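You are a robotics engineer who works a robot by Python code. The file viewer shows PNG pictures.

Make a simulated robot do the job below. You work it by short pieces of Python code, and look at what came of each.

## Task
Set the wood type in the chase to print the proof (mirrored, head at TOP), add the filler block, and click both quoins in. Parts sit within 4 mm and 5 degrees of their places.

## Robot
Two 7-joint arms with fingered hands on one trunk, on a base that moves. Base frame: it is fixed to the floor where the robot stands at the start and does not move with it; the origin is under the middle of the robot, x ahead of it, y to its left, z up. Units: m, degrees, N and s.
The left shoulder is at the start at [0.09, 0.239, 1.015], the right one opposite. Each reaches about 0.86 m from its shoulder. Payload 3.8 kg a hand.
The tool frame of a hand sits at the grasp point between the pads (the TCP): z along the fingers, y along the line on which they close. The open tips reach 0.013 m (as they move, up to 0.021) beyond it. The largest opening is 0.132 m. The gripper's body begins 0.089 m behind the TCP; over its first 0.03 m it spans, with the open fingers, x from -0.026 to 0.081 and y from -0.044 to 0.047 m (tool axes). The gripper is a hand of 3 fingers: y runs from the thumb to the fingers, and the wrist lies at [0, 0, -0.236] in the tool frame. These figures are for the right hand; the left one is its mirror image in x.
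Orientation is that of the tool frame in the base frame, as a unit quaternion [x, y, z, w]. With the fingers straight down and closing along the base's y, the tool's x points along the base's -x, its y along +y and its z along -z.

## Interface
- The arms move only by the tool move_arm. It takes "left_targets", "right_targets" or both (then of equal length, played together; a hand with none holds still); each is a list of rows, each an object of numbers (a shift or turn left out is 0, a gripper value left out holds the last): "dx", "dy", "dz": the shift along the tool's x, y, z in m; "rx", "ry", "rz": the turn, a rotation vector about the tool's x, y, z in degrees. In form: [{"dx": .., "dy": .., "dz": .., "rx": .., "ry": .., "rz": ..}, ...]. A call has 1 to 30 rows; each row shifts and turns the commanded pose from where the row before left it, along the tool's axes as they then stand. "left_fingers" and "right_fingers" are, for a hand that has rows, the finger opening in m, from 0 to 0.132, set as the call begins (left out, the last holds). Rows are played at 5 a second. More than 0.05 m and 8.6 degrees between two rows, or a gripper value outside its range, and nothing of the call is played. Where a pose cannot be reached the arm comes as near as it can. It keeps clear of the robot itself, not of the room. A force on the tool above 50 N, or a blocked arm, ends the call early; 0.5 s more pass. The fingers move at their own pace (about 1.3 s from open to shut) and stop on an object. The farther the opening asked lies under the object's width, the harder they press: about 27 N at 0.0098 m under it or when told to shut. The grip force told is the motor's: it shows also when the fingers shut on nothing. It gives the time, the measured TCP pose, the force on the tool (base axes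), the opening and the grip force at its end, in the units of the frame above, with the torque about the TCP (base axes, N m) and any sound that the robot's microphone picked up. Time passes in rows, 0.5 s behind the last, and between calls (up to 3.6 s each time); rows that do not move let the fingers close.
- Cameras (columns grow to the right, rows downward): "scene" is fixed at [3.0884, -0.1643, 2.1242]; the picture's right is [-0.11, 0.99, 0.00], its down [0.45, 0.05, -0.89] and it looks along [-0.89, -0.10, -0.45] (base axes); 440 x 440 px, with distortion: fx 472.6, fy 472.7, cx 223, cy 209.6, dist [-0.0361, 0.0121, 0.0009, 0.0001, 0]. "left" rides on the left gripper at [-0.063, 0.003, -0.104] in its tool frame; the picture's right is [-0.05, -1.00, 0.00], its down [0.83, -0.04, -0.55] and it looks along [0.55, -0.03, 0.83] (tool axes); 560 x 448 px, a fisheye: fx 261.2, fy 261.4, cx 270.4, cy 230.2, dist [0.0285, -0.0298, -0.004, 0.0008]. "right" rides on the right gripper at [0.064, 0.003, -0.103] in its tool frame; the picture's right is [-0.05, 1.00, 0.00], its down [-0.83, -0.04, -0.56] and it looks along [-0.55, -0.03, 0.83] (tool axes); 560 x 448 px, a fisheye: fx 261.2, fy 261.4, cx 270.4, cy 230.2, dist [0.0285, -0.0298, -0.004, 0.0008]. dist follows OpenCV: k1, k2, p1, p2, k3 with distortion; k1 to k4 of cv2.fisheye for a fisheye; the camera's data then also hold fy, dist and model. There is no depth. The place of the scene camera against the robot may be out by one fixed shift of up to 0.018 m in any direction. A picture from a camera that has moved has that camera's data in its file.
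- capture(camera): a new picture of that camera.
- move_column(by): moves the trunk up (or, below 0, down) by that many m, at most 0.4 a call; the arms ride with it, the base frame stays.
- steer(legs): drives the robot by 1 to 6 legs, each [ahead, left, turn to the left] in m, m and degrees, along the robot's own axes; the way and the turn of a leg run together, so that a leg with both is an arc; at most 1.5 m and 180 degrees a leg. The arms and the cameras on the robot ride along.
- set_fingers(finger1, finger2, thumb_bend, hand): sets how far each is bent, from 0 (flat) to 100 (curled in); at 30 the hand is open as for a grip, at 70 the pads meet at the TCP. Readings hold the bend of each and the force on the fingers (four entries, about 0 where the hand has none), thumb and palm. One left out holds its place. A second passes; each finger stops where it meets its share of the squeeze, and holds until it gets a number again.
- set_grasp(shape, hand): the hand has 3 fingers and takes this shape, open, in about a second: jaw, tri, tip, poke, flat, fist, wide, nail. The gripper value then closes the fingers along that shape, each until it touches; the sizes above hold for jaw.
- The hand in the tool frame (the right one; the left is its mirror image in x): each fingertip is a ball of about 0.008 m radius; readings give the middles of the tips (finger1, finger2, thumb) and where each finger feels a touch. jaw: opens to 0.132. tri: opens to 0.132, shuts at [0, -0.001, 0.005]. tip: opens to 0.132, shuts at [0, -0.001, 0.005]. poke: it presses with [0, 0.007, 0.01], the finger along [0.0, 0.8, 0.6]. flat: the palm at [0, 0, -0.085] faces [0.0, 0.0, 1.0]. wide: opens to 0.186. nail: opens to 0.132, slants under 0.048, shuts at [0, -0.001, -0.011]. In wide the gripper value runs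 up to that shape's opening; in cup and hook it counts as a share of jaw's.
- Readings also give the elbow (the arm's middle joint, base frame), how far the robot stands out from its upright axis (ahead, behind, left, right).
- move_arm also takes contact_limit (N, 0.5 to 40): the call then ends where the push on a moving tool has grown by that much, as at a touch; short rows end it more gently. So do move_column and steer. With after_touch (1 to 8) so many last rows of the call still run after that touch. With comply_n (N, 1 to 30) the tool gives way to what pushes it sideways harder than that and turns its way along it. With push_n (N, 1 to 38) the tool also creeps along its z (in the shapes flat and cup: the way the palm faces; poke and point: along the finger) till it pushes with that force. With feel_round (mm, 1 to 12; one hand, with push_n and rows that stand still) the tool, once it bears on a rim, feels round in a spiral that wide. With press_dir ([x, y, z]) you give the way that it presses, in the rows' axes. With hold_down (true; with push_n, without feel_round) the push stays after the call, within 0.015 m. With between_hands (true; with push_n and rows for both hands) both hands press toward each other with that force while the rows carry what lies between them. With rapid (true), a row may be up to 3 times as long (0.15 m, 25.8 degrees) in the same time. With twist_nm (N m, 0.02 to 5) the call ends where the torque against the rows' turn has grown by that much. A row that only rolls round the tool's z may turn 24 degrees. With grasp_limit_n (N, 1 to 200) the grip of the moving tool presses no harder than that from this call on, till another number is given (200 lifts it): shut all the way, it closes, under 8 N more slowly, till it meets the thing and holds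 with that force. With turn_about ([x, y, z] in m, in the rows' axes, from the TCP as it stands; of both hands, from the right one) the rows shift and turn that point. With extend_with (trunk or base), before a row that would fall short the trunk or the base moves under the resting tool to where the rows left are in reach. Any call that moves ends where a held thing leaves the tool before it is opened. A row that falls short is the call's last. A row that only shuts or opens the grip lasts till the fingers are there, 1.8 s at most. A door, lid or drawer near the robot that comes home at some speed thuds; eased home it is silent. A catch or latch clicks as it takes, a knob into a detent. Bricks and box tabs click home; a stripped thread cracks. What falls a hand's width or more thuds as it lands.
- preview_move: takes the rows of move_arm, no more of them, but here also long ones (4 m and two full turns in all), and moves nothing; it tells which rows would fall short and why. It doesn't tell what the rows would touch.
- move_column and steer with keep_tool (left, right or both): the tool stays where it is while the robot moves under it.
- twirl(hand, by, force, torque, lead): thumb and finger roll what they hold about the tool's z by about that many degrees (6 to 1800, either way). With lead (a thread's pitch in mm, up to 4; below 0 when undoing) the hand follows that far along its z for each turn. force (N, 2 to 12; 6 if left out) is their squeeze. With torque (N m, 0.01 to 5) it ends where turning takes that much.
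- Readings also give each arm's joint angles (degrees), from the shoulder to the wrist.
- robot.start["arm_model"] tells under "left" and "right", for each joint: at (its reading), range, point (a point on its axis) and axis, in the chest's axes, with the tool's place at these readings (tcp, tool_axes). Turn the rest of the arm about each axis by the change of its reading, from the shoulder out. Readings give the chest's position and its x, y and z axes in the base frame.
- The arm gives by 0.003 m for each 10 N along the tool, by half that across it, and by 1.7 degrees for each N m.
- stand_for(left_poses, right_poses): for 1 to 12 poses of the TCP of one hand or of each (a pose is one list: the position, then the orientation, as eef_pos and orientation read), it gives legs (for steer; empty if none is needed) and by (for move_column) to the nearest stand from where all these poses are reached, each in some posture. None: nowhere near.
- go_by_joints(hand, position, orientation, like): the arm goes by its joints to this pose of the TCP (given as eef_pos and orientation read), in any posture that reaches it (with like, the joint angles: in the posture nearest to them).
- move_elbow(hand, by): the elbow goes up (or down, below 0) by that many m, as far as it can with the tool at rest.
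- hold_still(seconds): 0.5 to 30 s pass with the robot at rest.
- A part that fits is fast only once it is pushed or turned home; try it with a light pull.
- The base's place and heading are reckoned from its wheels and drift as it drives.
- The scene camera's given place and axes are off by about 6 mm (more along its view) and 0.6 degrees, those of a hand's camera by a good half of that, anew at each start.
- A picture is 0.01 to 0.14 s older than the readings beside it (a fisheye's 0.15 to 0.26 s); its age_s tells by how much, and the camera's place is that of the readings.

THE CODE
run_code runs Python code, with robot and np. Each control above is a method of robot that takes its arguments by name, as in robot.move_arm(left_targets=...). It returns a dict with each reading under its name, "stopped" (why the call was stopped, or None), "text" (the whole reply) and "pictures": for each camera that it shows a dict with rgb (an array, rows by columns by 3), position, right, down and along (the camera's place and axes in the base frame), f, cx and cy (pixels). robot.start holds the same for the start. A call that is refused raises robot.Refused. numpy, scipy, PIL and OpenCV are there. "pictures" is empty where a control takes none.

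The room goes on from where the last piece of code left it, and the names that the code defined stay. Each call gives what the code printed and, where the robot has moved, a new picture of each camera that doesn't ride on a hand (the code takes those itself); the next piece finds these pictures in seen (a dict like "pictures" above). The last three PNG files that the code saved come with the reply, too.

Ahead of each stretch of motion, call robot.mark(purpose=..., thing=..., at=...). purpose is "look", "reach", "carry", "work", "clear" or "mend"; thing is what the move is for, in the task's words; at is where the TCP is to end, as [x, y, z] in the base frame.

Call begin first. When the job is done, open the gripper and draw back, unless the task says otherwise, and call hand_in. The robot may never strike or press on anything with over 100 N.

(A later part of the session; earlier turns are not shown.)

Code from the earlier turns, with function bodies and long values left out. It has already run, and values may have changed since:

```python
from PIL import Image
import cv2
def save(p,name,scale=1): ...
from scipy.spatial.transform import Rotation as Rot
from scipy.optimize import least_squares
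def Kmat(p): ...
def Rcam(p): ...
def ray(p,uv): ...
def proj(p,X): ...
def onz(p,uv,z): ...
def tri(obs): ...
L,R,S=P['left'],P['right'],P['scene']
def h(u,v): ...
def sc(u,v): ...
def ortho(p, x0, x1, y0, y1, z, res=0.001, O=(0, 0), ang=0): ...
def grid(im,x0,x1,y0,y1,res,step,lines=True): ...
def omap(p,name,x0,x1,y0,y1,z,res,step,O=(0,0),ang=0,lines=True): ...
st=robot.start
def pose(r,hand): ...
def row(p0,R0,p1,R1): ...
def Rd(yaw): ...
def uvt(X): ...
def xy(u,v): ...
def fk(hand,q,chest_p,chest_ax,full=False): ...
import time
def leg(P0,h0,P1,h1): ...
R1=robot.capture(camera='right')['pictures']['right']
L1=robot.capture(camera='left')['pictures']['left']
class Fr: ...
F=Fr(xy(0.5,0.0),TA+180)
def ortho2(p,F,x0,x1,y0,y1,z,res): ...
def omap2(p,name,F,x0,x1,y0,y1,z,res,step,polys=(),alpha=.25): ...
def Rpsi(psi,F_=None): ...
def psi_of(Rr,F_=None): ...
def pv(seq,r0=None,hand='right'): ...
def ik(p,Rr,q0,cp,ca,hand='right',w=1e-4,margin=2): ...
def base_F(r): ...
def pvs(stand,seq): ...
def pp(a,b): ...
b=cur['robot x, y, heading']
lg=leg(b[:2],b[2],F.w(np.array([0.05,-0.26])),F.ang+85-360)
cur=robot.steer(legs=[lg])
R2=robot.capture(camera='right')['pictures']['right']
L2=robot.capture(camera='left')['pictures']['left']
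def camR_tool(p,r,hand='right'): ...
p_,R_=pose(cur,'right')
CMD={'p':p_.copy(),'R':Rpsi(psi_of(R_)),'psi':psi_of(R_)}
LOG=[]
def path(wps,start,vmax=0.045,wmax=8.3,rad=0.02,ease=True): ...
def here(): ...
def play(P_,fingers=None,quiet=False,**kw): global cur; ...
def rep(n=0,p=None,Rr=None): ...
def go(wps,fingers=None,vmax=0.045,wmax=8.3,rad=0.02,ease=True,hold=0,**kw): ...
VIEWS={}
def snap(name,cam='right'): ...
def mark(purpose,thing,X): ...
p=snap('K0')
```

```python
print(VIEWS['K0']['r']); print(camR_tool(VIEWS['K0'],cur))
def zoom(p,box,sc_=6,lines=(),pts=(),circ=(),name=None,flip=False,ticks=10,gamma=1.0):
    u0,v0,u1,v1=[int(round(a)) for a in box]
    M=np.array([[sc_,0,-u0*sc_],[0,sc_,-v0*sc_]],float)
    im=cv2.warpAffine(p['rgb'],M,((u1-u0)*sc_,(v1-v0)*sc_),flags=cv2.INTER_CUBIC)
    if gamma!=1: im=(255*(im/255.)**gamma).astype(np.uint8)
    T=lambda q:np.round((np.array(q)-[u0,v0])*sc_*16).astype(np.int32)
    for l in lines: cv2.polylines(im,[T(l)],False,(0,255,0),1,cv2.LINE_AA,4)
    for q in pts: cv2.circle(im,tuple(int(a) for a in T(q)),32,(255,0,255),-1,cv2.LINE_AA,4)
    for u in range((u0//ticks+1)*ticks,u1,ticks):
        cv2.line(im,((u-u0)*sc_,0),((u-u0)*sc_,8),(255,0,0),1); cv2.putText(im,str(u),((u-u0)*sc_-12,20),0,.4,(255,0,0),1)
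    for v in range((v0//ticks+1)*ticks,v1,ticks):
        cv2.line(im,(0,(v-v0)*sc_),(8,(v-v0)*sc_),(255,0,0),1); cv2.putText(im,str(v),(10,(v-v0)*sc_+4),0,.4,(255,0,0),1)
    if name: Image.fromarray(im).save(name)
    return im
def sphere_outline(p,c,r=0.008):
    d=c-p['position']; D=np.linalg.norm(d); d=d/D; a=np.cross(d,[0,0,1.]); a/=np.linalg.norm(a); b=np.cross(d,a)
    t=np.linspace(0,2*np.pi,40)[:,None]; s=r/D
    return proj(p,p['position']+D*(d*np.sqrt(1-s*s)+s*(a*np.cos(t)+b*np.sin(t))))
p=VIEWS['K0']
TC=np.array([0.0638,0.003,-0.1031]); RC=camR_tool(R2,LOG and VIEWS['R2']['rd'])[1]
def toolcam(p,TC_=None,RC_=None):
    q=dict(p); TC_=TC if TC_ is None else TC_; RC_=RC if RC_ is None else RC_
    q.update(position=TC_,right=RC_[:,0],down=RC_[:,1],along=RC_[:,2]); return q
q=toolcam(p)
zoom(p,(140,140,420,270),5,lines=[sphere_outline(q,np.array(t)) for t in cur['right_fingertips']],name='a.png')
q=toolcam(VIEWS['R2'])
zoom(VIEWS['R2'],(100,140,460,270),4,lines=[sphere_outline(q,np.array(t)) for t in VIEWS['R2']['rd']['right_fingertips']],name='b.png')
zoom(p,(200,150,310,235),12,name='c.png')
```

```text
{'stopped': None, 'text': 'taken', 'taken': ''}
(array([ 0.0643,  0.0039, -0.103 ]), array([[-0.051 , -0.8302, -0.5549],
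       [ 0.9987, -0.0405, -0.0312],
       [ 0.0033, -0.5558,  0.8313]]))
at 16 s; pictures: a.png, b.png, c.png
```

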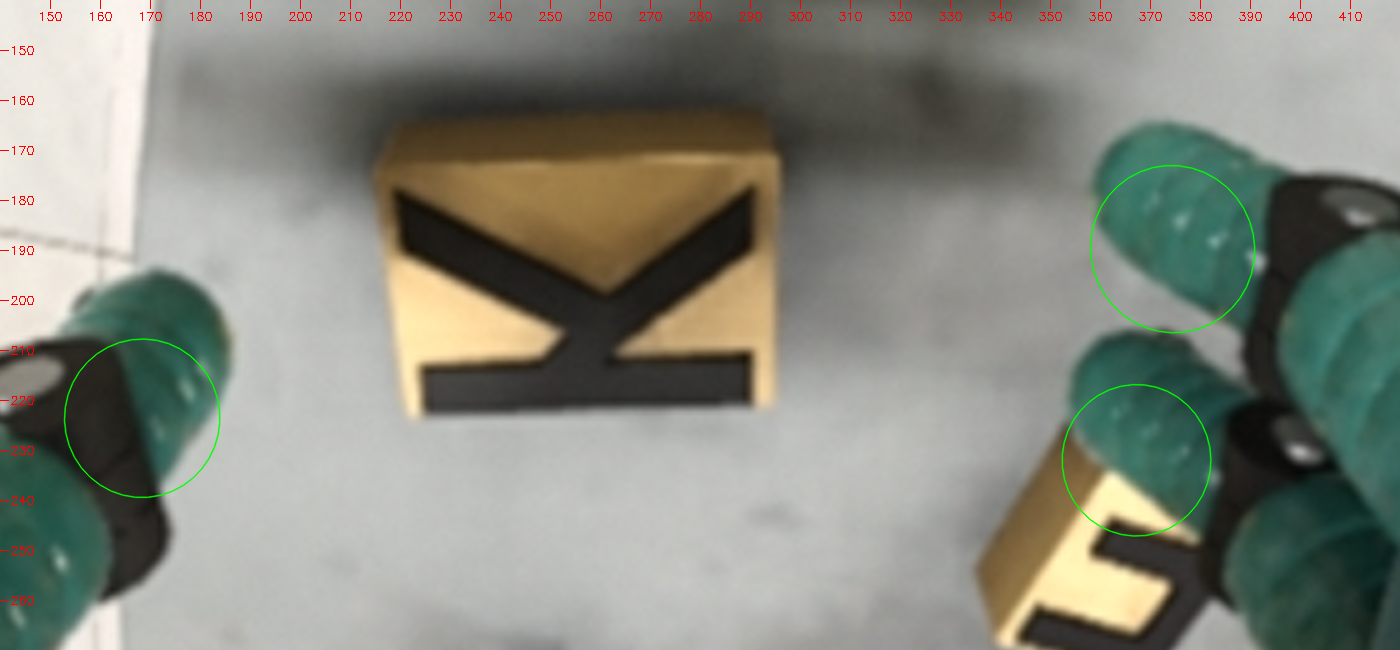

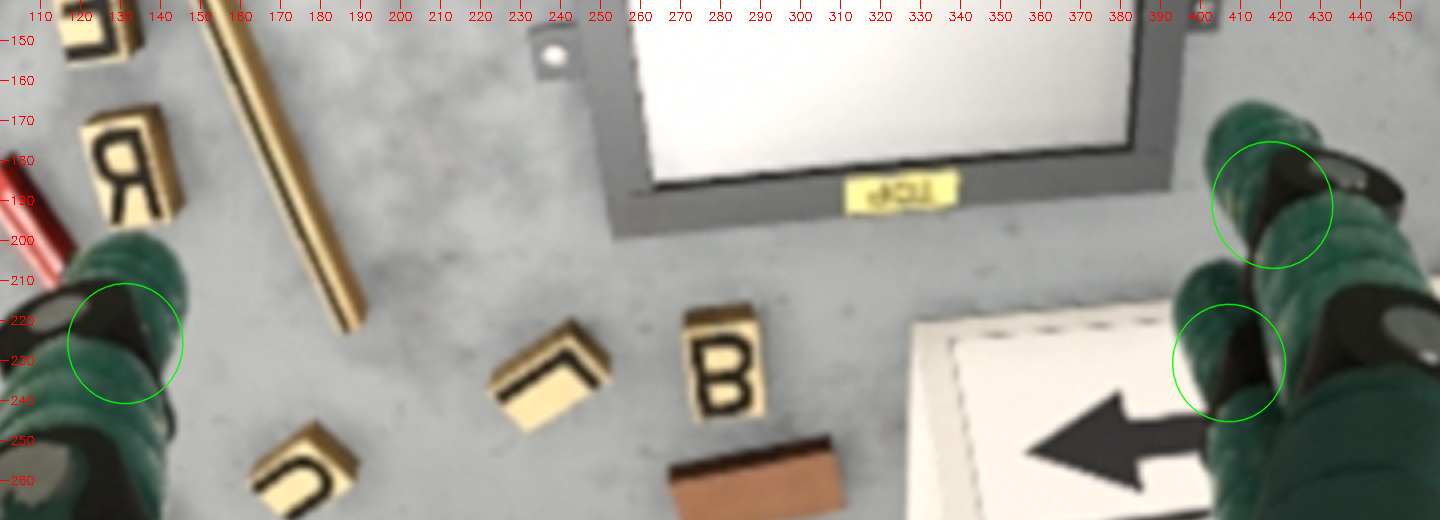

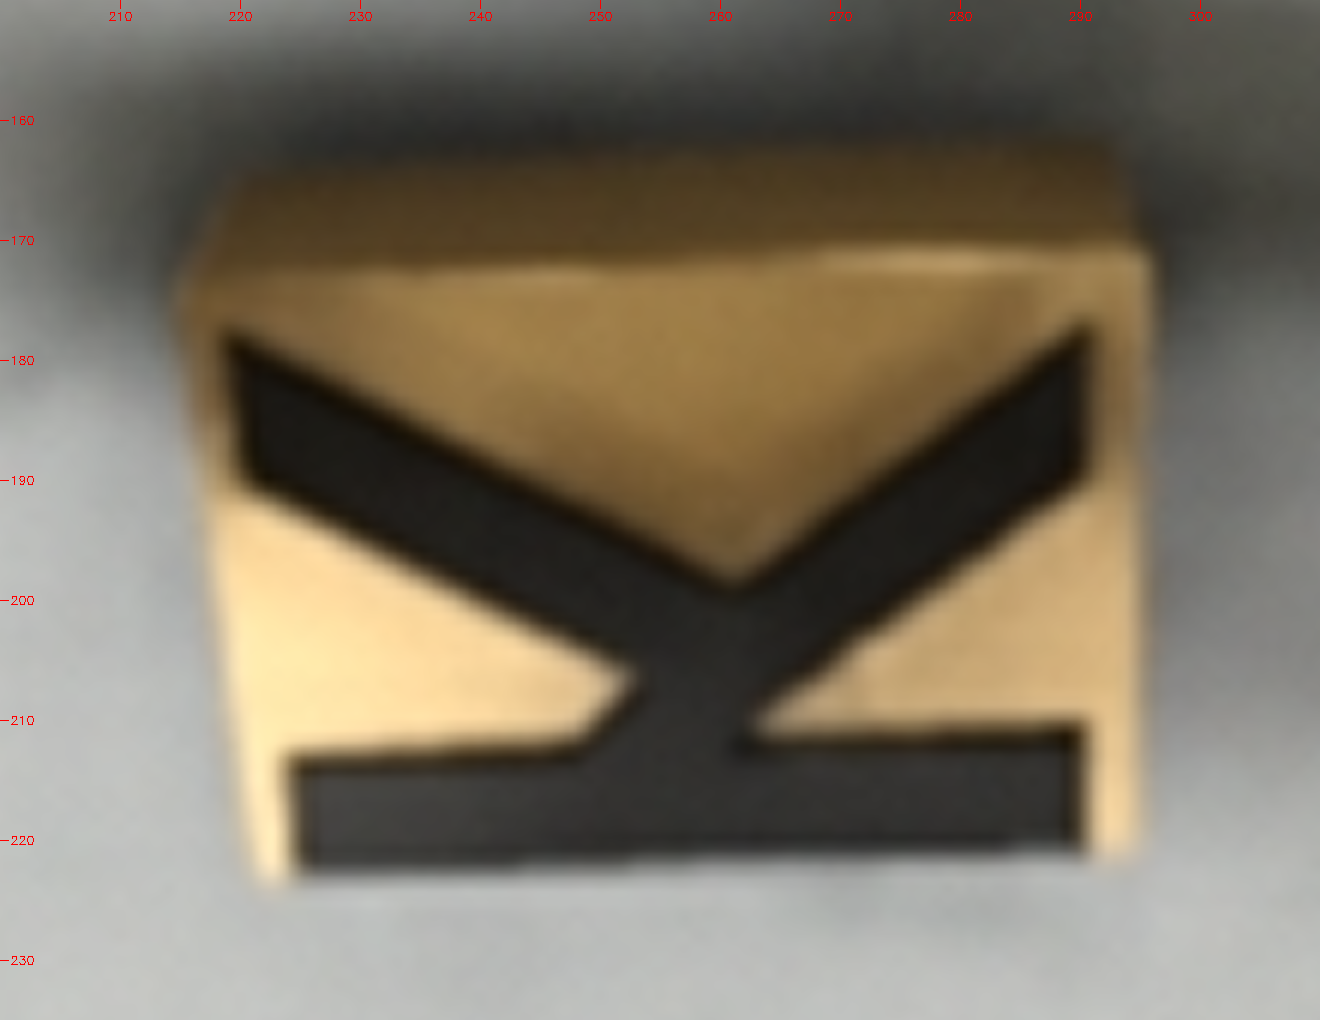

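```python
from scipy.ndimage import map_coordinates, gaussian_filter1d
for n,p,sd,cam in [('R0',R,0,'right'),('L0',L,0,'left'),('R1',R1,1,'right'),('L1',L1,1,'left')]:
    VIEWS[n]=dict(p); VIEWS[n].update(stand=sd,cam=cam)
for n in ['R2','L2','K0']: VIEWS[n]['stand']=2
RCn={'right':Rot.from_matrix(RC).as_matrix(),'left':Rot.from_matrix(camR_tool(L2,VIEWS['L2']['rd'],'left')[1]).as_matrix()}
PAR={}; SIG={}; PRI={}
def addp(n,v,s): PAR[n]=np.array(v,float).reshape(-1); PRI[n]=PAR[n].copy(); SIG[n]=np.broadcast_to(np.array(s,float),PAR[n].shape).copy()
addp('he_right',[0]*6,[3.5]*3+[.35]*3); addp('he_left',[0]*6,[3.5]*3+[.35]*3)
PAR['he_right'][:3]=[-3.6,-0.5,-2.4]
addp('st0',[0,-8,-2.0],[20,20,3]); addp('st1',[7,0,0],[10,10,1]); addp('st2',[0,0,0],[1e-3]*3)
addp('zt',[853],[10]); addp('ht',[22],[5]); addp('ll',[55],[5])
def cam(n,PAR_=None):
    A=PAR_ or PAR; p=VIEWS[n]; q={k:p[k] for k in ('rgb','f','fy','cx','cy','dist','model')}
    Rw=Rot.from_matrix(Rcam(p)).as_matrix() if 'Rw' not in p else p['Rw']; p['Rw']=Rw
    Rt=Rw@RCn[p['cam']].T; he=A['he_'+p['cam']]
    pos=p['position']+Rt@he[:3]/1000; Rw=Rw@Rot.from_rotvec(he[3:],degrees=True).as_matrix()
    if 'v_'+n in A:
        e=A['v_'+n]; pos=pos+e[:3]/1000; Rw=Rot.from_rotvec(e[3:],degrees=True).as_matrix()@Rw
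    # into F frame, with the stand's drift
    s=A['st%d'%p['stand']]; Rz=Rot.from_euler('z',s[2],degrees=True).as_matrix(); RF=Rot.from_euler('z',-F.ang,degrees=True).as_matrix()
    c0=np.array([0.2,0.2,0]); pl=Rz@(F.l(pos)-c0)+c0+[s[0]/1000,s[1]/1000,0]; Rl=Rz@RF@Rw
    q.update(position=pl,right=Rl[:,0],down=Rl[:,1],along=Rl[:,2]); return q   # camera in F frame (m)
I0=Fr([0,0],0)
# parts: X,Y (mm), head direction (deg); dims: width (across), length (along head)
init={'K':(432,50,195,38),'E':(339,94,265,31),'R':(350,175,265,36),'A':(458,389,70,39),'U':(330,367,28,35),'L':(177,324,28,30),'B':(90,333,88,35),'F':(238,479,315,30)}
OBJ={}
for k,v in init.items():
    addp('p_'+k,v[:3],[20,20,20]); addp('w_'+k,[v[3]],[5]); OBJ[k]=dict(col='tan',dims=lambda A,k=k:(A['w_'+k][0],A['ll'][0],A['ht'][0]))
for k,v,d,col in [('rule',(273,169,93),(10,216),'tan'),('arrow',(388,485,176),(42,128),'tan')]:
    addp('p_'+k,v,[20,20,20]); addp('d_'+k,d,[5,8]); OBJ[k]=dict(col=col,dims=lambda A,k=k:(A['d_'+k][0],A['d_'+k][1],A['ht'][0]))
addp('p_fill',(83,411,184),[20]*3); addp('d_fill',(42,88,17),[5,8,5]); OBJ['fill']=dict(col='tan',dims=lambda A:tuple(A['d_fill']))
addp('d_q',(20,104,23),[5,8,5])
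for k,v in [('q1',(418,206,104)),('q2',(100,504,174))]:
    addp('p_'+k,v,[20]*3); OBJ[k]=dict(col='tan',dims=lambda A:tuple(A['d_q']))
addp('p_ch',(-5,172,87.5),[20]*3); addp('d_ch',(222,134,22,10,2),[10,10,4,5,3])  # inner W,H, wall, wall top over table, floor over table
def corners(pz,w,l,z0,z1):
    a=np.radians(pz[2]); e=np.array([np.cos(a),np.sin(a)]); rr=np.array([e[1],-e[0]])
    c=[pz[:2]+sx*w/2*rr+sy*l/2*e for sx,sy in [(-1,-1),(1,-1),(1,1),(-1,1)]]
    return np.array([[*x,z] for z in (z1,z0) for x in c])/1000
def geom(o,A=None):
    A=A or PAR; zt=A['zt'][0]
    if o=='chi': d=A['d_ch']; return corners(A['p_ch'],d[0],d[1],zt+d[4],zt+d[3])
    if o=='cho': d=A['d_ch']; return corners(A['p_ch'],d[0]+2*d[2],d[1]+2*d[2],zt,zt+d[3])
    w,l,hh=OBJ[o]['dims'](A); z0=zt+(A['d_ch'][4] if OBJ[o].get('inch') else 0)
    return corners(A['p_'+o],w,l,z0,z0+hh)
def vis_edges(c,pos,inner=False):
    cen=c.mean(0); fv=[]
    for i in range(4):
        j=(i+1)%4; m=(c[i]+c[j])/2; nn=m-cen; nn[2]=0; nn/=np.linalg.norm(nn); d=(pos-m)/np.linalg.norm(pos-m)
        fv.append((nn@d)*(-1 if inner else 1))
    E=[]
    for i in range(4):
        j=(i+1)%4
        E.append((i,j,'crease' if fv[i]>0 else 'sil',abs(fv[i])))
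        if fv[i]>0: E.append((i+4,j+4,'bot',fv[i]))
        if not inner and (fv[i]>0)!=(fv[i-1]>0): E.append((i,i+4,'vert',1))
    return E
def wire(o,q,A=None):
    c=geom(o,A); t=np.linspace(0,1,15)[:,None]
    return [proj(q,c[i]+(c[j]-c[i])*t) for i,j,k,_ in vis_edges(c,q['position'],o=='chi')]
def show(n,objs,name,sc_=None,pad=12,pts=(),gamma=1.0,box=None,size=1300):
    q=cam(n); ls=[l for o in objs for l in wire(o,q)]; a=np.concatenate(ls)
    if box is None: box=(max(0,a[:,0].min()-pad),max(0,a[:,1].min()-pad),min(560,a[:,0].max()+pad),min(448,a[:,1].max()+pad))
    sc_=sc_ or max(1,int(size/max(box[2]-box[0],(box[3]-box[1])*1.2)))
    return zoom(q,box,sc_,lines=ls,pts=pts,name=name,ticks=10 if sc_>3 else 20,gamma=gamma)
ALL=list(OBJ)+['chi','cho']
show('K0',ALL,'a.png'); show('R2',ALL,'b.png'); show('L0',['K','E','R','q1'],'c.png')
```

```text
at 16 s; pictures: a.png, b.png, c.png
```

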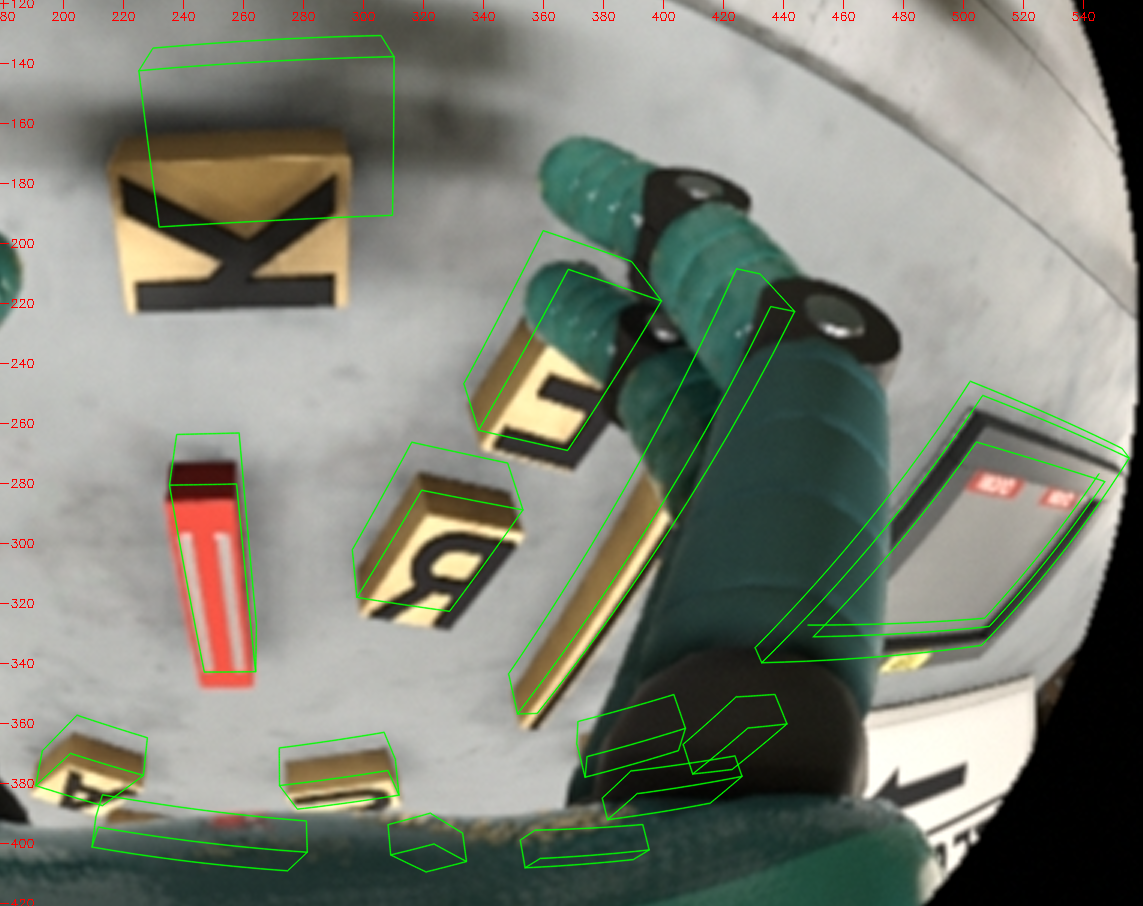

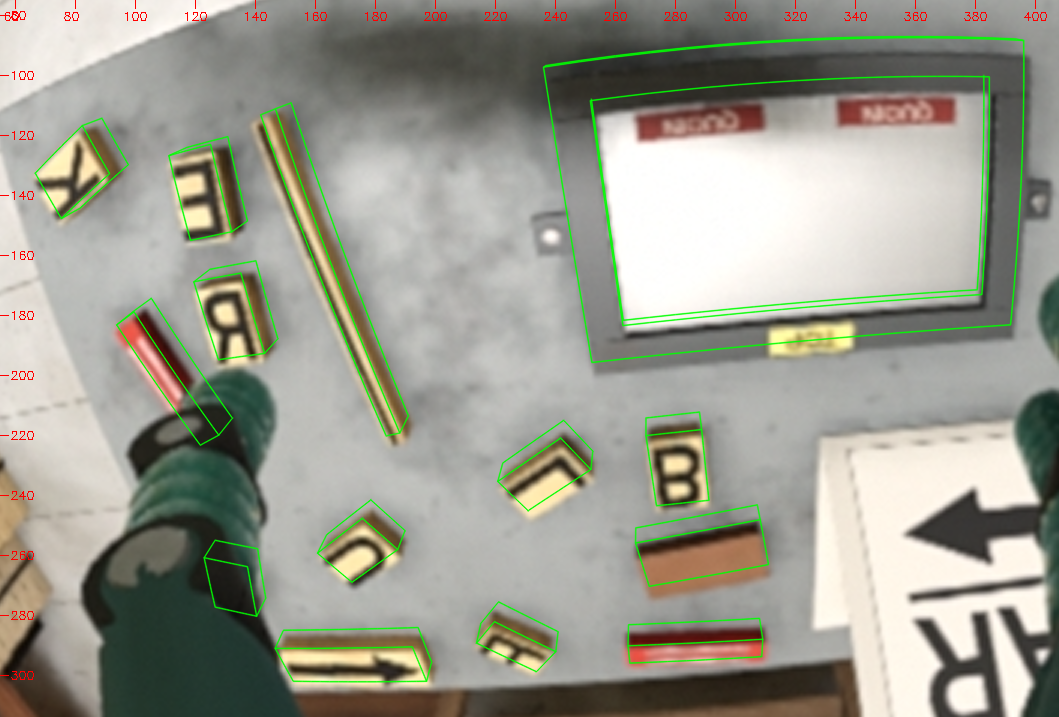

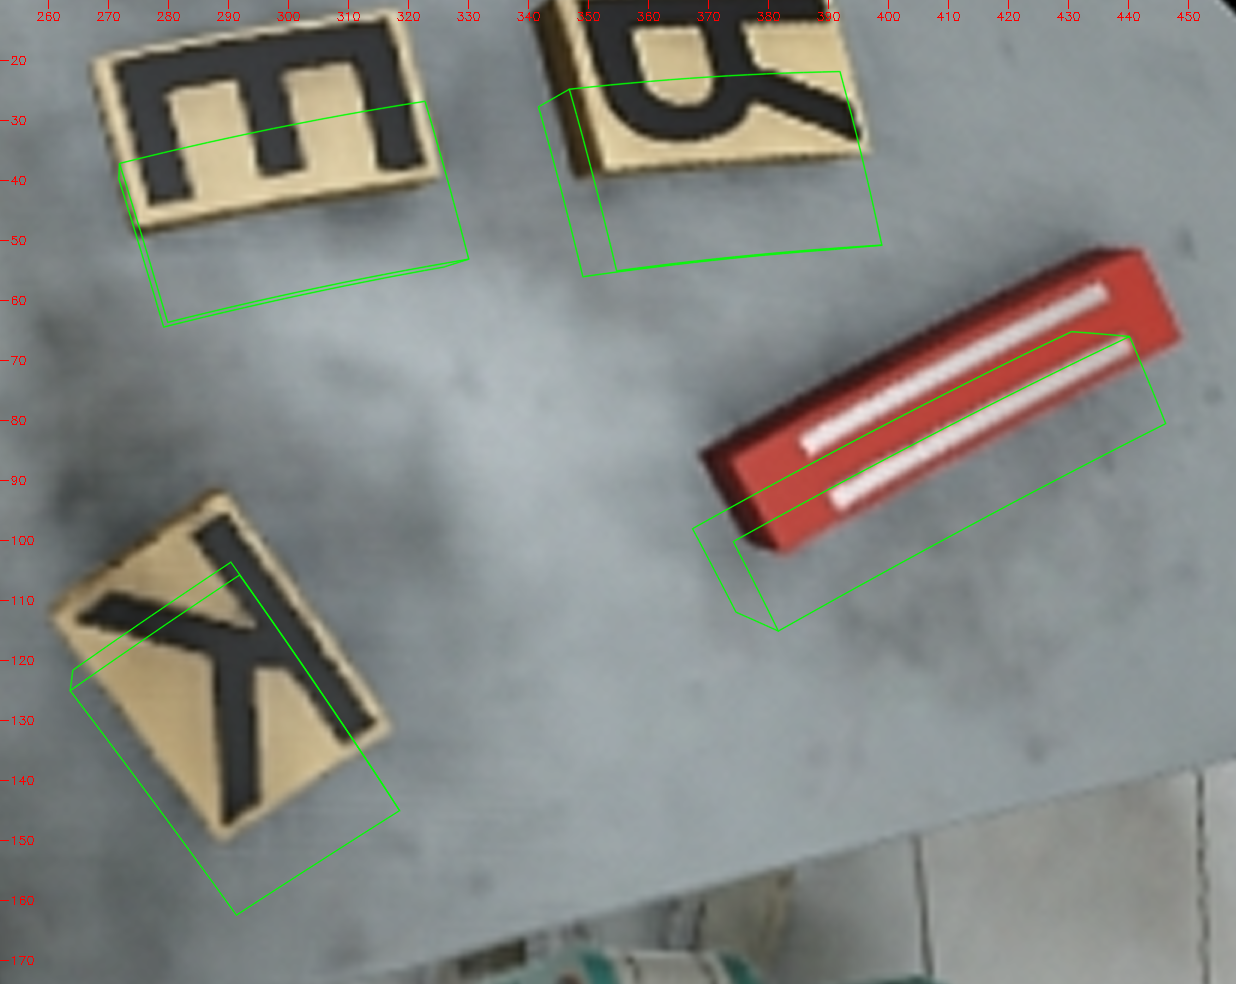

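```python
p=snap('K0b'); p['stand']=2
print(F.l(p['position']),F.l(VIEWS['K0']['position']),F.l(VIEWS['R2']['position']),F.l(R2['position']))
ims=[omap2(VIEWS[n],None,F,0.24,0.52,-0.04,0.30,0.875,0.0006,0.02) for n in ['R2','K0','K0b']]
Image.fromarray(np.concatenate(ims,1)).save('a.png')
ims=[omap2(VIEWS[n],None,F,0.24,0.52,-0.04,0.30,0.853,0.0006,0.02) for n in ['R2','K0b','R1']]
Image.fromarray(np.concatenate(ims,1)).save('b.png')
```

```text
[ 0.4444 -0.0123  1.0388] [ 0.4444 -0.0123  1.0388] [0.0644 0.0488 1.291 ] [0.0644 0.0488 1.291 ]
at 16 s; pictures: a.png, b.png
```

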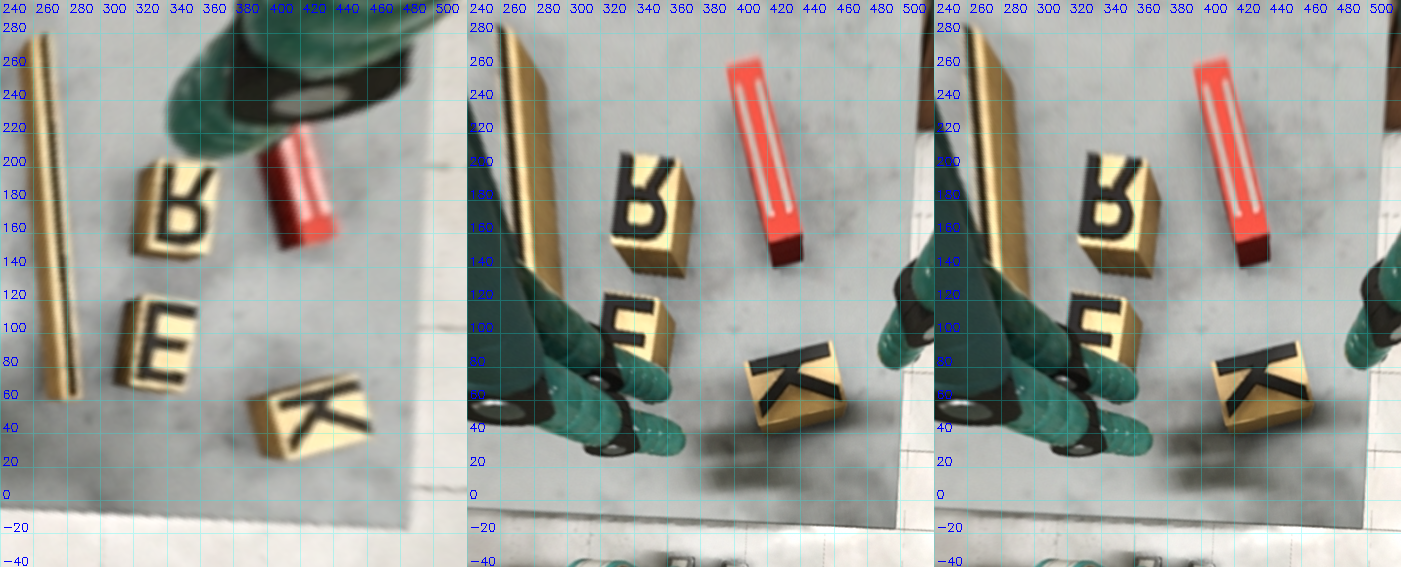

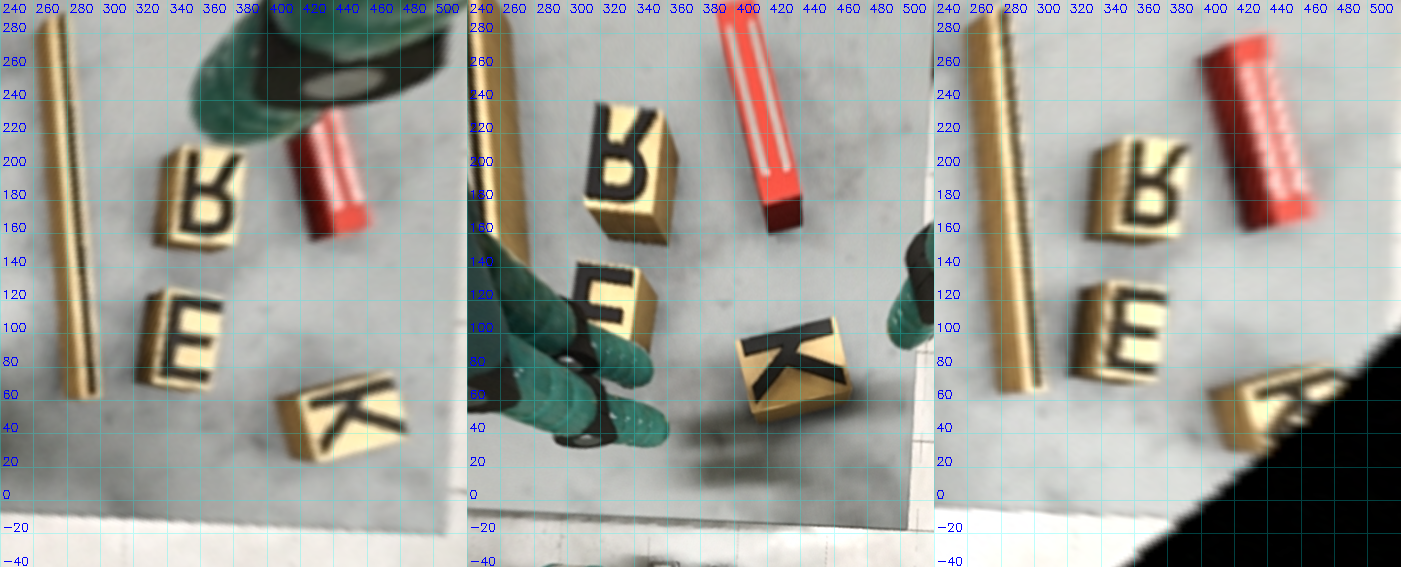

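```python
addp('p_Kold',(432,52,195),[20]*3); OBJ['Kold']=dict(col='tan',dims=OBJ['K']['dims'])
PAR['p_K'][:]=(437,72,195); PRI['p_K'][:]=PAR['p_K']
for k in OBJ:
    if k not in('K',): PAR['p_'+k][1]+=4
PAR['p_ch'][1]+=6; PAR['p_ch'][0]-=2
PAR['st0'][:]=(12,-6,-2.3); PAR['st1'][:]=(6,0,0)
USE={'K0':['K','E','R','q1','rule','A','U','chi','cho'],
     'R2':['Kold','E','R','q1','rule','U','L','B','F','arrow','fill','q2','chi','cho'],
     'L2':['chi','cho'],'R1':['E','R','q1','rule','A','U','B','arrow','fill','q2','chi','cho'],
     'R0':['Kold','E','q1','A','U','L','B','F','arrow','fill','q2'],'L0':['Kold','E','R','q1','A'],'L1':['chi','cho']}
def handmask(p):
    im=cv2.GaussianBlur(p['rgb'],(0,0),1.0).astype(float); r,g,b=im[...,0],im[...,1],im[...,2]
    m=((g-r>0.22*g+3)&(b-r>0.12*g)).astype(np.uint8)
    m=cv2.morphologyEx(m,cv2.MORPH_OPEN,np.ones((3,3),np.uint8))
    m=cv2.morphologyEx(m,cv2.MORPH_CLOSE,cv2.getStructuringElement(cv2.MORPH_ELLIPSE,(35,35)))
    m=cv2.dilate(m,np.ones((7,7),np.uint8))
    vv,uu=np.mgrid[:448,:560]; m[(np.hypot(uu-280,vv-224)>268)|(vv>385)|(vv<3)]=1
    return m>0
def occluded(P3,pos,boxes):
    oc=np.zeros(len(P3),bool)
    for c in boxes:
        o=c[4]; ax=np.array([c[5]-c[4],c[7]-c[4],c[0]-c[4]]); ln=np.linalg.norm(ax,axis=1); ax=ax/ln[:,None]
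        a=(P3-o)@ax.T; d=(pos-P3)@ax.T; d=np.where(np.abs(d)<1e-9,1e-9,d)
        t1=(-0.0008-a)/d; t2=(ln+0.0008-a)/d
        tn=np.minimum(t1,t2).max(1); tf=np.maximum(t1,t2).min(1)
        oc|=(tn<tf)&(tf>0)&(tn<1)
    return oc
def measure(n,objs,rngpx,others=None):
    p=VIEWS[n]; q=cam(n)
    if 'mask' not in p: p['mask']=handmask(p)
    im=p['rgb'].astype(float); ch=im[...,0]-im[...,2]; lum=im.mean(2)
    out=[]; others=others or objs
    for o in objs:
        c=geom(o); boxes=[geom(x) for x in others if x!=o and x not in('chi','cho')]
        cen=proj(q,c[:4].mean(0))[0]; cen8=proj(q,c.mean(0))[0]
        for i,j,kind,fv in vis_edges(c,q['position'],o=='chi'):
            e=proj(q,c[[i,j]]); ln=np.linalg.norm(e[1]-e[0])
            if ln<6: continue
            if kind in('crease','bot'):
                k0=i%4; j0=j%4; m1=proj(q,[(c[k0]+c[j0])/2,(c[k0+4]+c[j0+4])/2]); tt=(e[1]-e[0])/ln
                wpx=abs(np.cross(tt,m1[1]-m1[0]))
            else: wpx=9
            ns=int(np.clip(ln/5,2,14)); mg=min(.35,3/ln); ts=np.linspace(mg,1-mg,ns)
            P3=c[i]+(c[j]-c[i])*ts[:,None]; uv=proj(q,P3); tg=proj(q,P3+(c[j]-c[i])*1e-3)-uv; tg/=np.linalg.norm(tg,axis=1,keepdims=True)
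            nr=np.stack([-tg[:,1],tg[:,0]],1); nr*=np.sign(((uv-(cen if i<4 and j<4 else cen8))*nr).sum(1))[:,None]
            oc=occluded(P3,q['position'],boxes)
            for t,u,g,nn,occ in zip(ts,uv,tg,nr,oc):
                if occ or not(3<u[0]<556 and 3<u[1]<444) or p['mask'][int(u[1]),int(u[0])]: continue
                s=np.arange(-rngpx-1,rngpx+1.01,.25); pts=u+s[:,None,None]*nn+np.arange(-2,2.1,1)[None,:,None]*g
                def prof(I): return gaussian_filter1d(map_coordinates(I,[pts[...,1],pts[...,0]],order=1).mean(1),2,order=1)*4
                if o=='chi':
                    if kind=='crease': 
                        if wpx<3: continue
                        G=prof(lum); thr=4
                    else:
                        if kind=='bot' and wpx<1: continue
                        G=-prof(lum); thr=8
                elif o=='cho':
                    if kind=='crease':
                        if wpx<3: continue
                        G=-prof(lum); thr=4
                    else: G=prof(lum); thr=6
                elif kind=='crease':
                    if wpx<3: continue
                    G=-prof(im[...,0]); thr=8
                else:
                    G=-prof(ch); thr=4
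                    if kind in('bot','vert') and (o in('fill','q1','q2')): G=prof(im[...,2]); thr=8
                    if kind=='bot' and wpx<2.5: continue
                ok=np.abs(s)<=rngpx; k=np.argmax(np.where(ok,G*(1-.25*(s/rngpx)**2),-1e9))
                k=k-2+np.argmax(G[k-2:k+3])
                if G[k]<thr or abs(s[k])>=rngpx or k<1 or k>len(s)-2: continue
                den=G[k-1]-2*G[k]+G[k+1]; ss=s[k]+(.25*.5*(G[k-1]-G[k+1])/den if den<0 else 0)
                out.append((o,i,j,t,*(u+ss*nn),*nn,1.0))
    return out
def solve(meas,free=None,verbose=True,sig=0.5,extra=None):
    for n in meas:
        if 'v_'+n not in PAR: addp('v_'+n,[0]*6,[.6]*3+[.12]*3)
    keys=[k for k in PAR if (free is None or k in free) and not(k.startswith('v_') and k[2:] not in meas)]
    x0=np.concatenate([PAR[k] for k in keys]); pri=np.concatenate([PRI[k] for k in keys]); sg=np.concatenate([SIG[k] for k in keys])
    pk={}
    for n,m in meas.items():
        if not m: continue
        os_=sorted(set(a[0] for a in m)); oi=np.array([os_.index(a[0]) for a in m]); a=np.array([x[1:] for x in m],float)
        pk[n]=(os_,oi,a[:,0].astype(int),a[:,1].astype(int),a[:,2:3],a[:,3:5],a[:,5:7],a[:,7])
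    def unpack(x):
        A=dict(PAR); i=0
        for k in keys: A[k]=x[i:i+len(PAR[k])]; i+=len(PAR[k])
        return A
    def res(x):
        A=unpack(x); G={}; rr=[]
        for n,(os_,oi,i,j,t,uv,nn,w) in pk.items():
            for o in os_:
                if o not in G: G[o]=geom(o,A)
            c=np.array([G[o] for o in os_]); P3=c[oi,i]*(1-t)+c[oi,j]*t
            rr.append(((proj(cam(n,A),P3)-uv)*nn).sum(1)*w)
        return rr,A
    def f(x):
        rr,A=res(x); r=np.concatenate(rr)/sig
        r=np.sign(r)*np.sqrt(np.log1p(r*r))*0.6
        return np.r_[r,(x-pri)/sg,extra(A) if extra else []]
    s=least_squares(f,x0,x_scale=np.minimum(sg,1),max_nfev=25)
    rr,A=res(s.x); PAR.update({k:np.array(A[k]) for k in keys})
    cov=np.linalg.inv(s.jac.T@s.jac); sd=unpack(np.sqrt(np.diag(cov)))
    if verbose:
        print({n:(len(r),round(float(np.median(np.abs(r))),2)) for n,r in zip(pk,rr)})
        for k in keys:
            if verbose==2 or not k.startswith('v_'): print(k,np.round(PAR[k],2),'+-',np.round(sd[k],2))
t0=time.time()
for rg_ in [6,4,2.5]:
    MEAS={n:measure(n,USE[n],rg_*(1.0 if n in('K0','L0') else .7)) for n in USE}
    solve(MEAS,verbose=rg_<3,sig=rg_/5)
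print(time.time()-t0)
def showm(n,name,objs=None,**k): return show(n,objs or USE[n],name,pts=[m[4:6] for m in MEAS[n]],**k)
showm('K0','a.png'); showm('R2','b.png'); showm('L0','c.png')
```

```text
{'K0': (295, 0.2), 'R2': (342, 0.18), 'L2': (53, 0.2), 'R1': (269, 0.23), 'R0': (191, 0.23), 'L0': (127, 0.11), 'L1': (20, 0.74)}
he_right [-1.24 -0.69 -1.23 -0.18  0.15  0.1 ] +- [2.29 2.26 2.48 0.1  0.12 0.15]
he_left [ 2.29 -1.05  2.11 -0.25 -0.01  0.41] +- [2.49 2.39 2.49 0.29 0.2  0.19]
st0 [11.88 -3.5  -2.76] +- [2.22 2.36 0.17]
st1 [ 4.63 -0.12 -0.63] +- [1.64 1.63 0.17]
st2 [ 0. -0.  0.] +- [0. 0. 0.]
zt [860.66] +- [2.65]
ht [17.62] +- [0.25]
ll [54.19] +- [0.32]
p_K [436.29  71.12 193.59] +- [2.22 2.25 0.42]
w_K [39.54] +- [0.39]
p_E [340.05  97.26 261.92] +- [2.13 2.2  0.99]
w_E [24.93] +- [0.48]
p_R [346.97 179.31 263.89] +- [2.05 2.11 0.63]
w_R [36.99] +- [0.5]
p_A [458.56 392.82  67.61] +- [2.1  2.34 1.09]
w_A [41.66] +- [0.73]
p_U [328.55 365.86  26.45] +- [2.02 2.19 2.06]
w_U [29.28] +- [1.35]
p_L [175.17 329.26  27.68] +- [2.06 2.16 1.89]
w_L [31.54] +- [1.04]
p_B [ 89.07 336.16  87.16] +- [1.99 2.21 1.8 ]
w_B [37.32] +- [1.09]
p_F [237.89 478.81 320.77] +- [2.18 2.34 3.11]
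w_F [28.95] +- [1.58]
p_rule [271.77 172.32  94.74] +- [2.06 4.81 0.28]
d_rule [ 13.35 216.33] +- [0.5  7.85]
p_arrow [381.98 485.45 174.71] +- [2.14 2.18 0.62]
d_arrow [ 42.99 130.08] +- [0.95 1.18]
p_fill [ 83.42 419.94 184.44] +- [2.46 2.23 0.82]
d_fill [42.09 88.83 13.76] +- [0.81 2.6  0.84]
d_q [ 21.92 108.8   16.45] +- [0.3  0.83 0.39]
p_q1 [417.45 211.52 103.54] +- [2.06 2.19 0.3 ]
p_q2 [ 98.89 506.92 172.92] +- [2.12 2.35 0.91]
p_ch [ -6.94 178.57  87.06] +- [2.07 2.21 0.19]
d_ch [220.51 132.51  21.83  11.65   0.87] +- [0.89 0.61 0.3  0.66 0.82]
p_Kold [428.69  53.39 194.85] +- [2.26 2.29 0.77]
34.147730588912964
at 16 s; pictures: a.png, b.png, c.png
```

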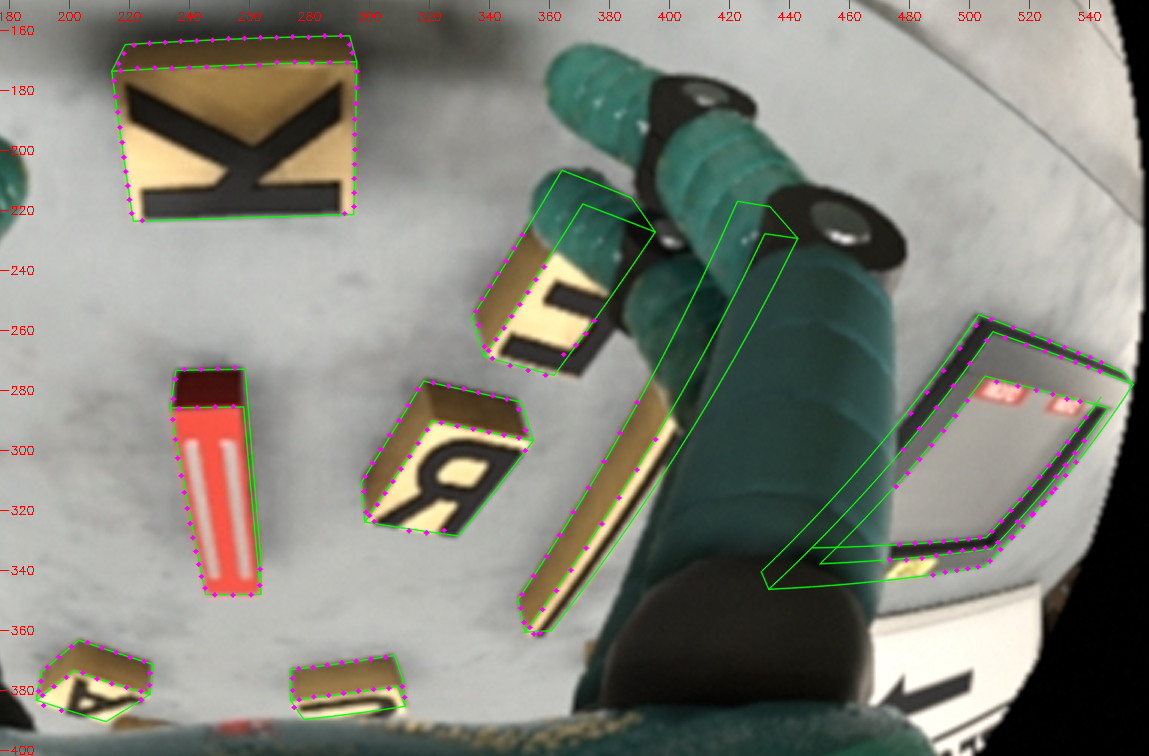

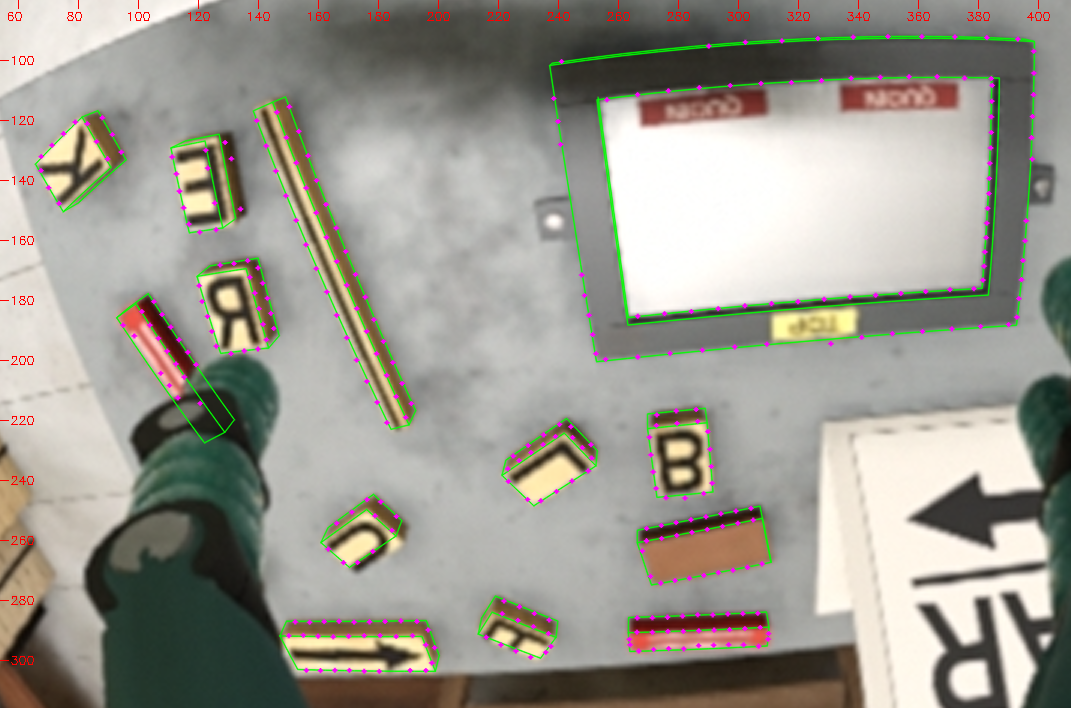

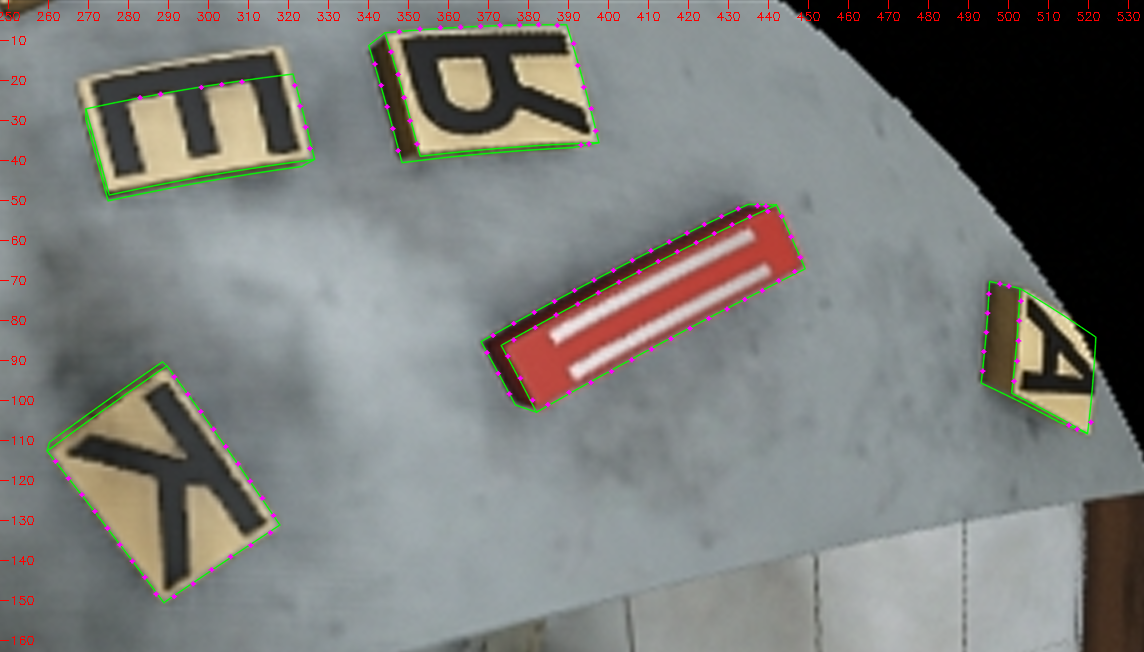

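```python
PAR['w_E'][:]=31; PAR['p_E'][:]=(337,97.5,263); PAR['w_U'][:]=36; PAR['p_U'][:]=(330,368,27)
def tgt(o,psi,dx=0,dy=1.0):
    a=np.radians(psi); ty=np.array([np.cos(a),np.sin(a)]); tx=np.array([-ty[1],ty[0]])
    return (PAR['p_'+o][:2]+dx*tx+dy*ty)/1000
g=tgt('K',193.6,dx=2); print(g)
mark('reach','wood type K',(*g,0.879))
go([(*g,0.905,193.6),(*g,0.888,193.6)],fingers=0.076,vmax=0.02)
go([(*g,0.868,193.6)],vmax=0.002,ease=False,contact_limit=2.0)
p=snap('K1'); p['stand']=2
zoom(p,(130,120,420,300),4,name='a.png')
```

```text
[0.4358 0.0689]
t 17.0 rows 4 stop None | pos [435.9  66.9 886.8] psi 193.9 err [ 0.1 -2.  -1.2] [-0.2  0.1 -0.3] | F [ 0.1 -0.2  0.3] T [-0.01, -0.01, -0.02] gap 75.9 grip 0.1
   q [117.9, 113.6, -75.3, 131.6, 109.5, -88.9, -64.6] tips [[12.6, 45.5, 5.9], [-11.7, 46.0, 6.9], [0.3, -47.9, 4.2]] ff [0.0, 0.1, 0.1, 0.0, 0.0, 0.0] chest z 1.0246
   > right joints allow a turn about the tool's z of: [230.0, -100.0]
t 19.4 rows 11 stop stopped in row 9 (right hand): the force on the tool changed by as much as was asked; the commanded pose now lies on the row's line, as far along as the tool got | pos [436.4  68.6 875.1] psi 193.9 err [ 0.6 -0.3  7.1] [-0.2  0.1 -0.3] | F [-0.1  0.6  1.6] T [0.04, -0.01, -0.03] gap 76.3 grip 0.1
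   q [116.2, 113.7, -76.2, 132.5, 108.0, -86.7, -64.5] tips [[12.6, 45.5, 5.9], [-11.7, 46.0, 6.9], [0.3, -47.9, 4.2]] ff [0.0, 0.3, 0.0, 0.0, 0.0, 0.0] chest z 1.0245
   > right_touch: [-, [-0.0128, 0.0478, 0.015], -]
   > right joints allow a turn about the tool's z of: [230.0, -100.0]
   > stopped in row 9 (right hand): the force on the tool changed by as much as was asked; the commanded pose now lies on the row's line, as far along as the tool got
at 19 s; pictures: scene, a.png
```

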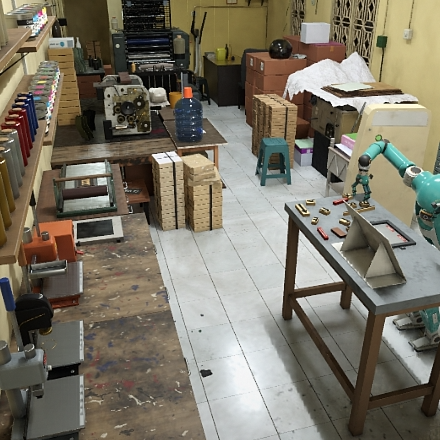

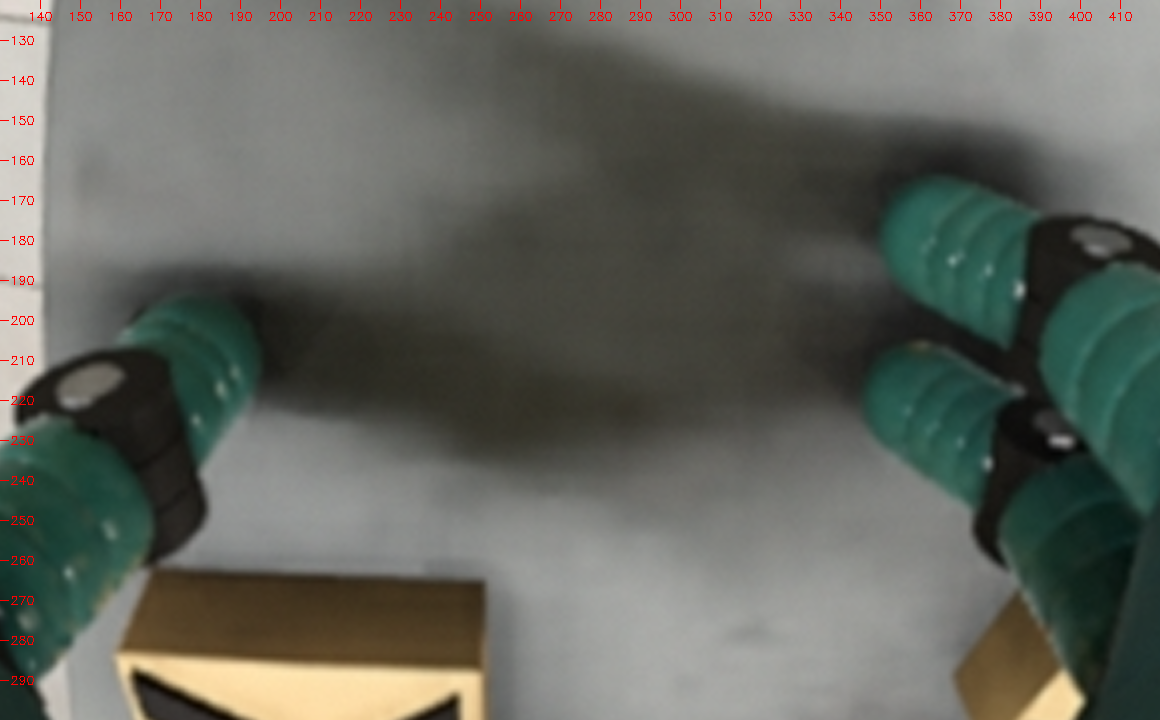

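```python
Image.fromarray(p['rgb'][::-1,::-1]).resize((1400,1120),Image.LANCZOS).save('r1.png')
ims=[omap2(cam(n),None,I0,0.28,0.54,0.0,0.30,0.878,0.0005,0.02) for n in ['K0','K1']]
Image.fromarray(np.concatenate(ims,1)).save('a.png')
Image.fromarray(seen['scene']['rgb'][170:250,290:400]).resize((1100,800),Image.BICUBIC).save('s0.png')
```

```text
at 19 s; pictures: r1.png, a.png, s0.png
```

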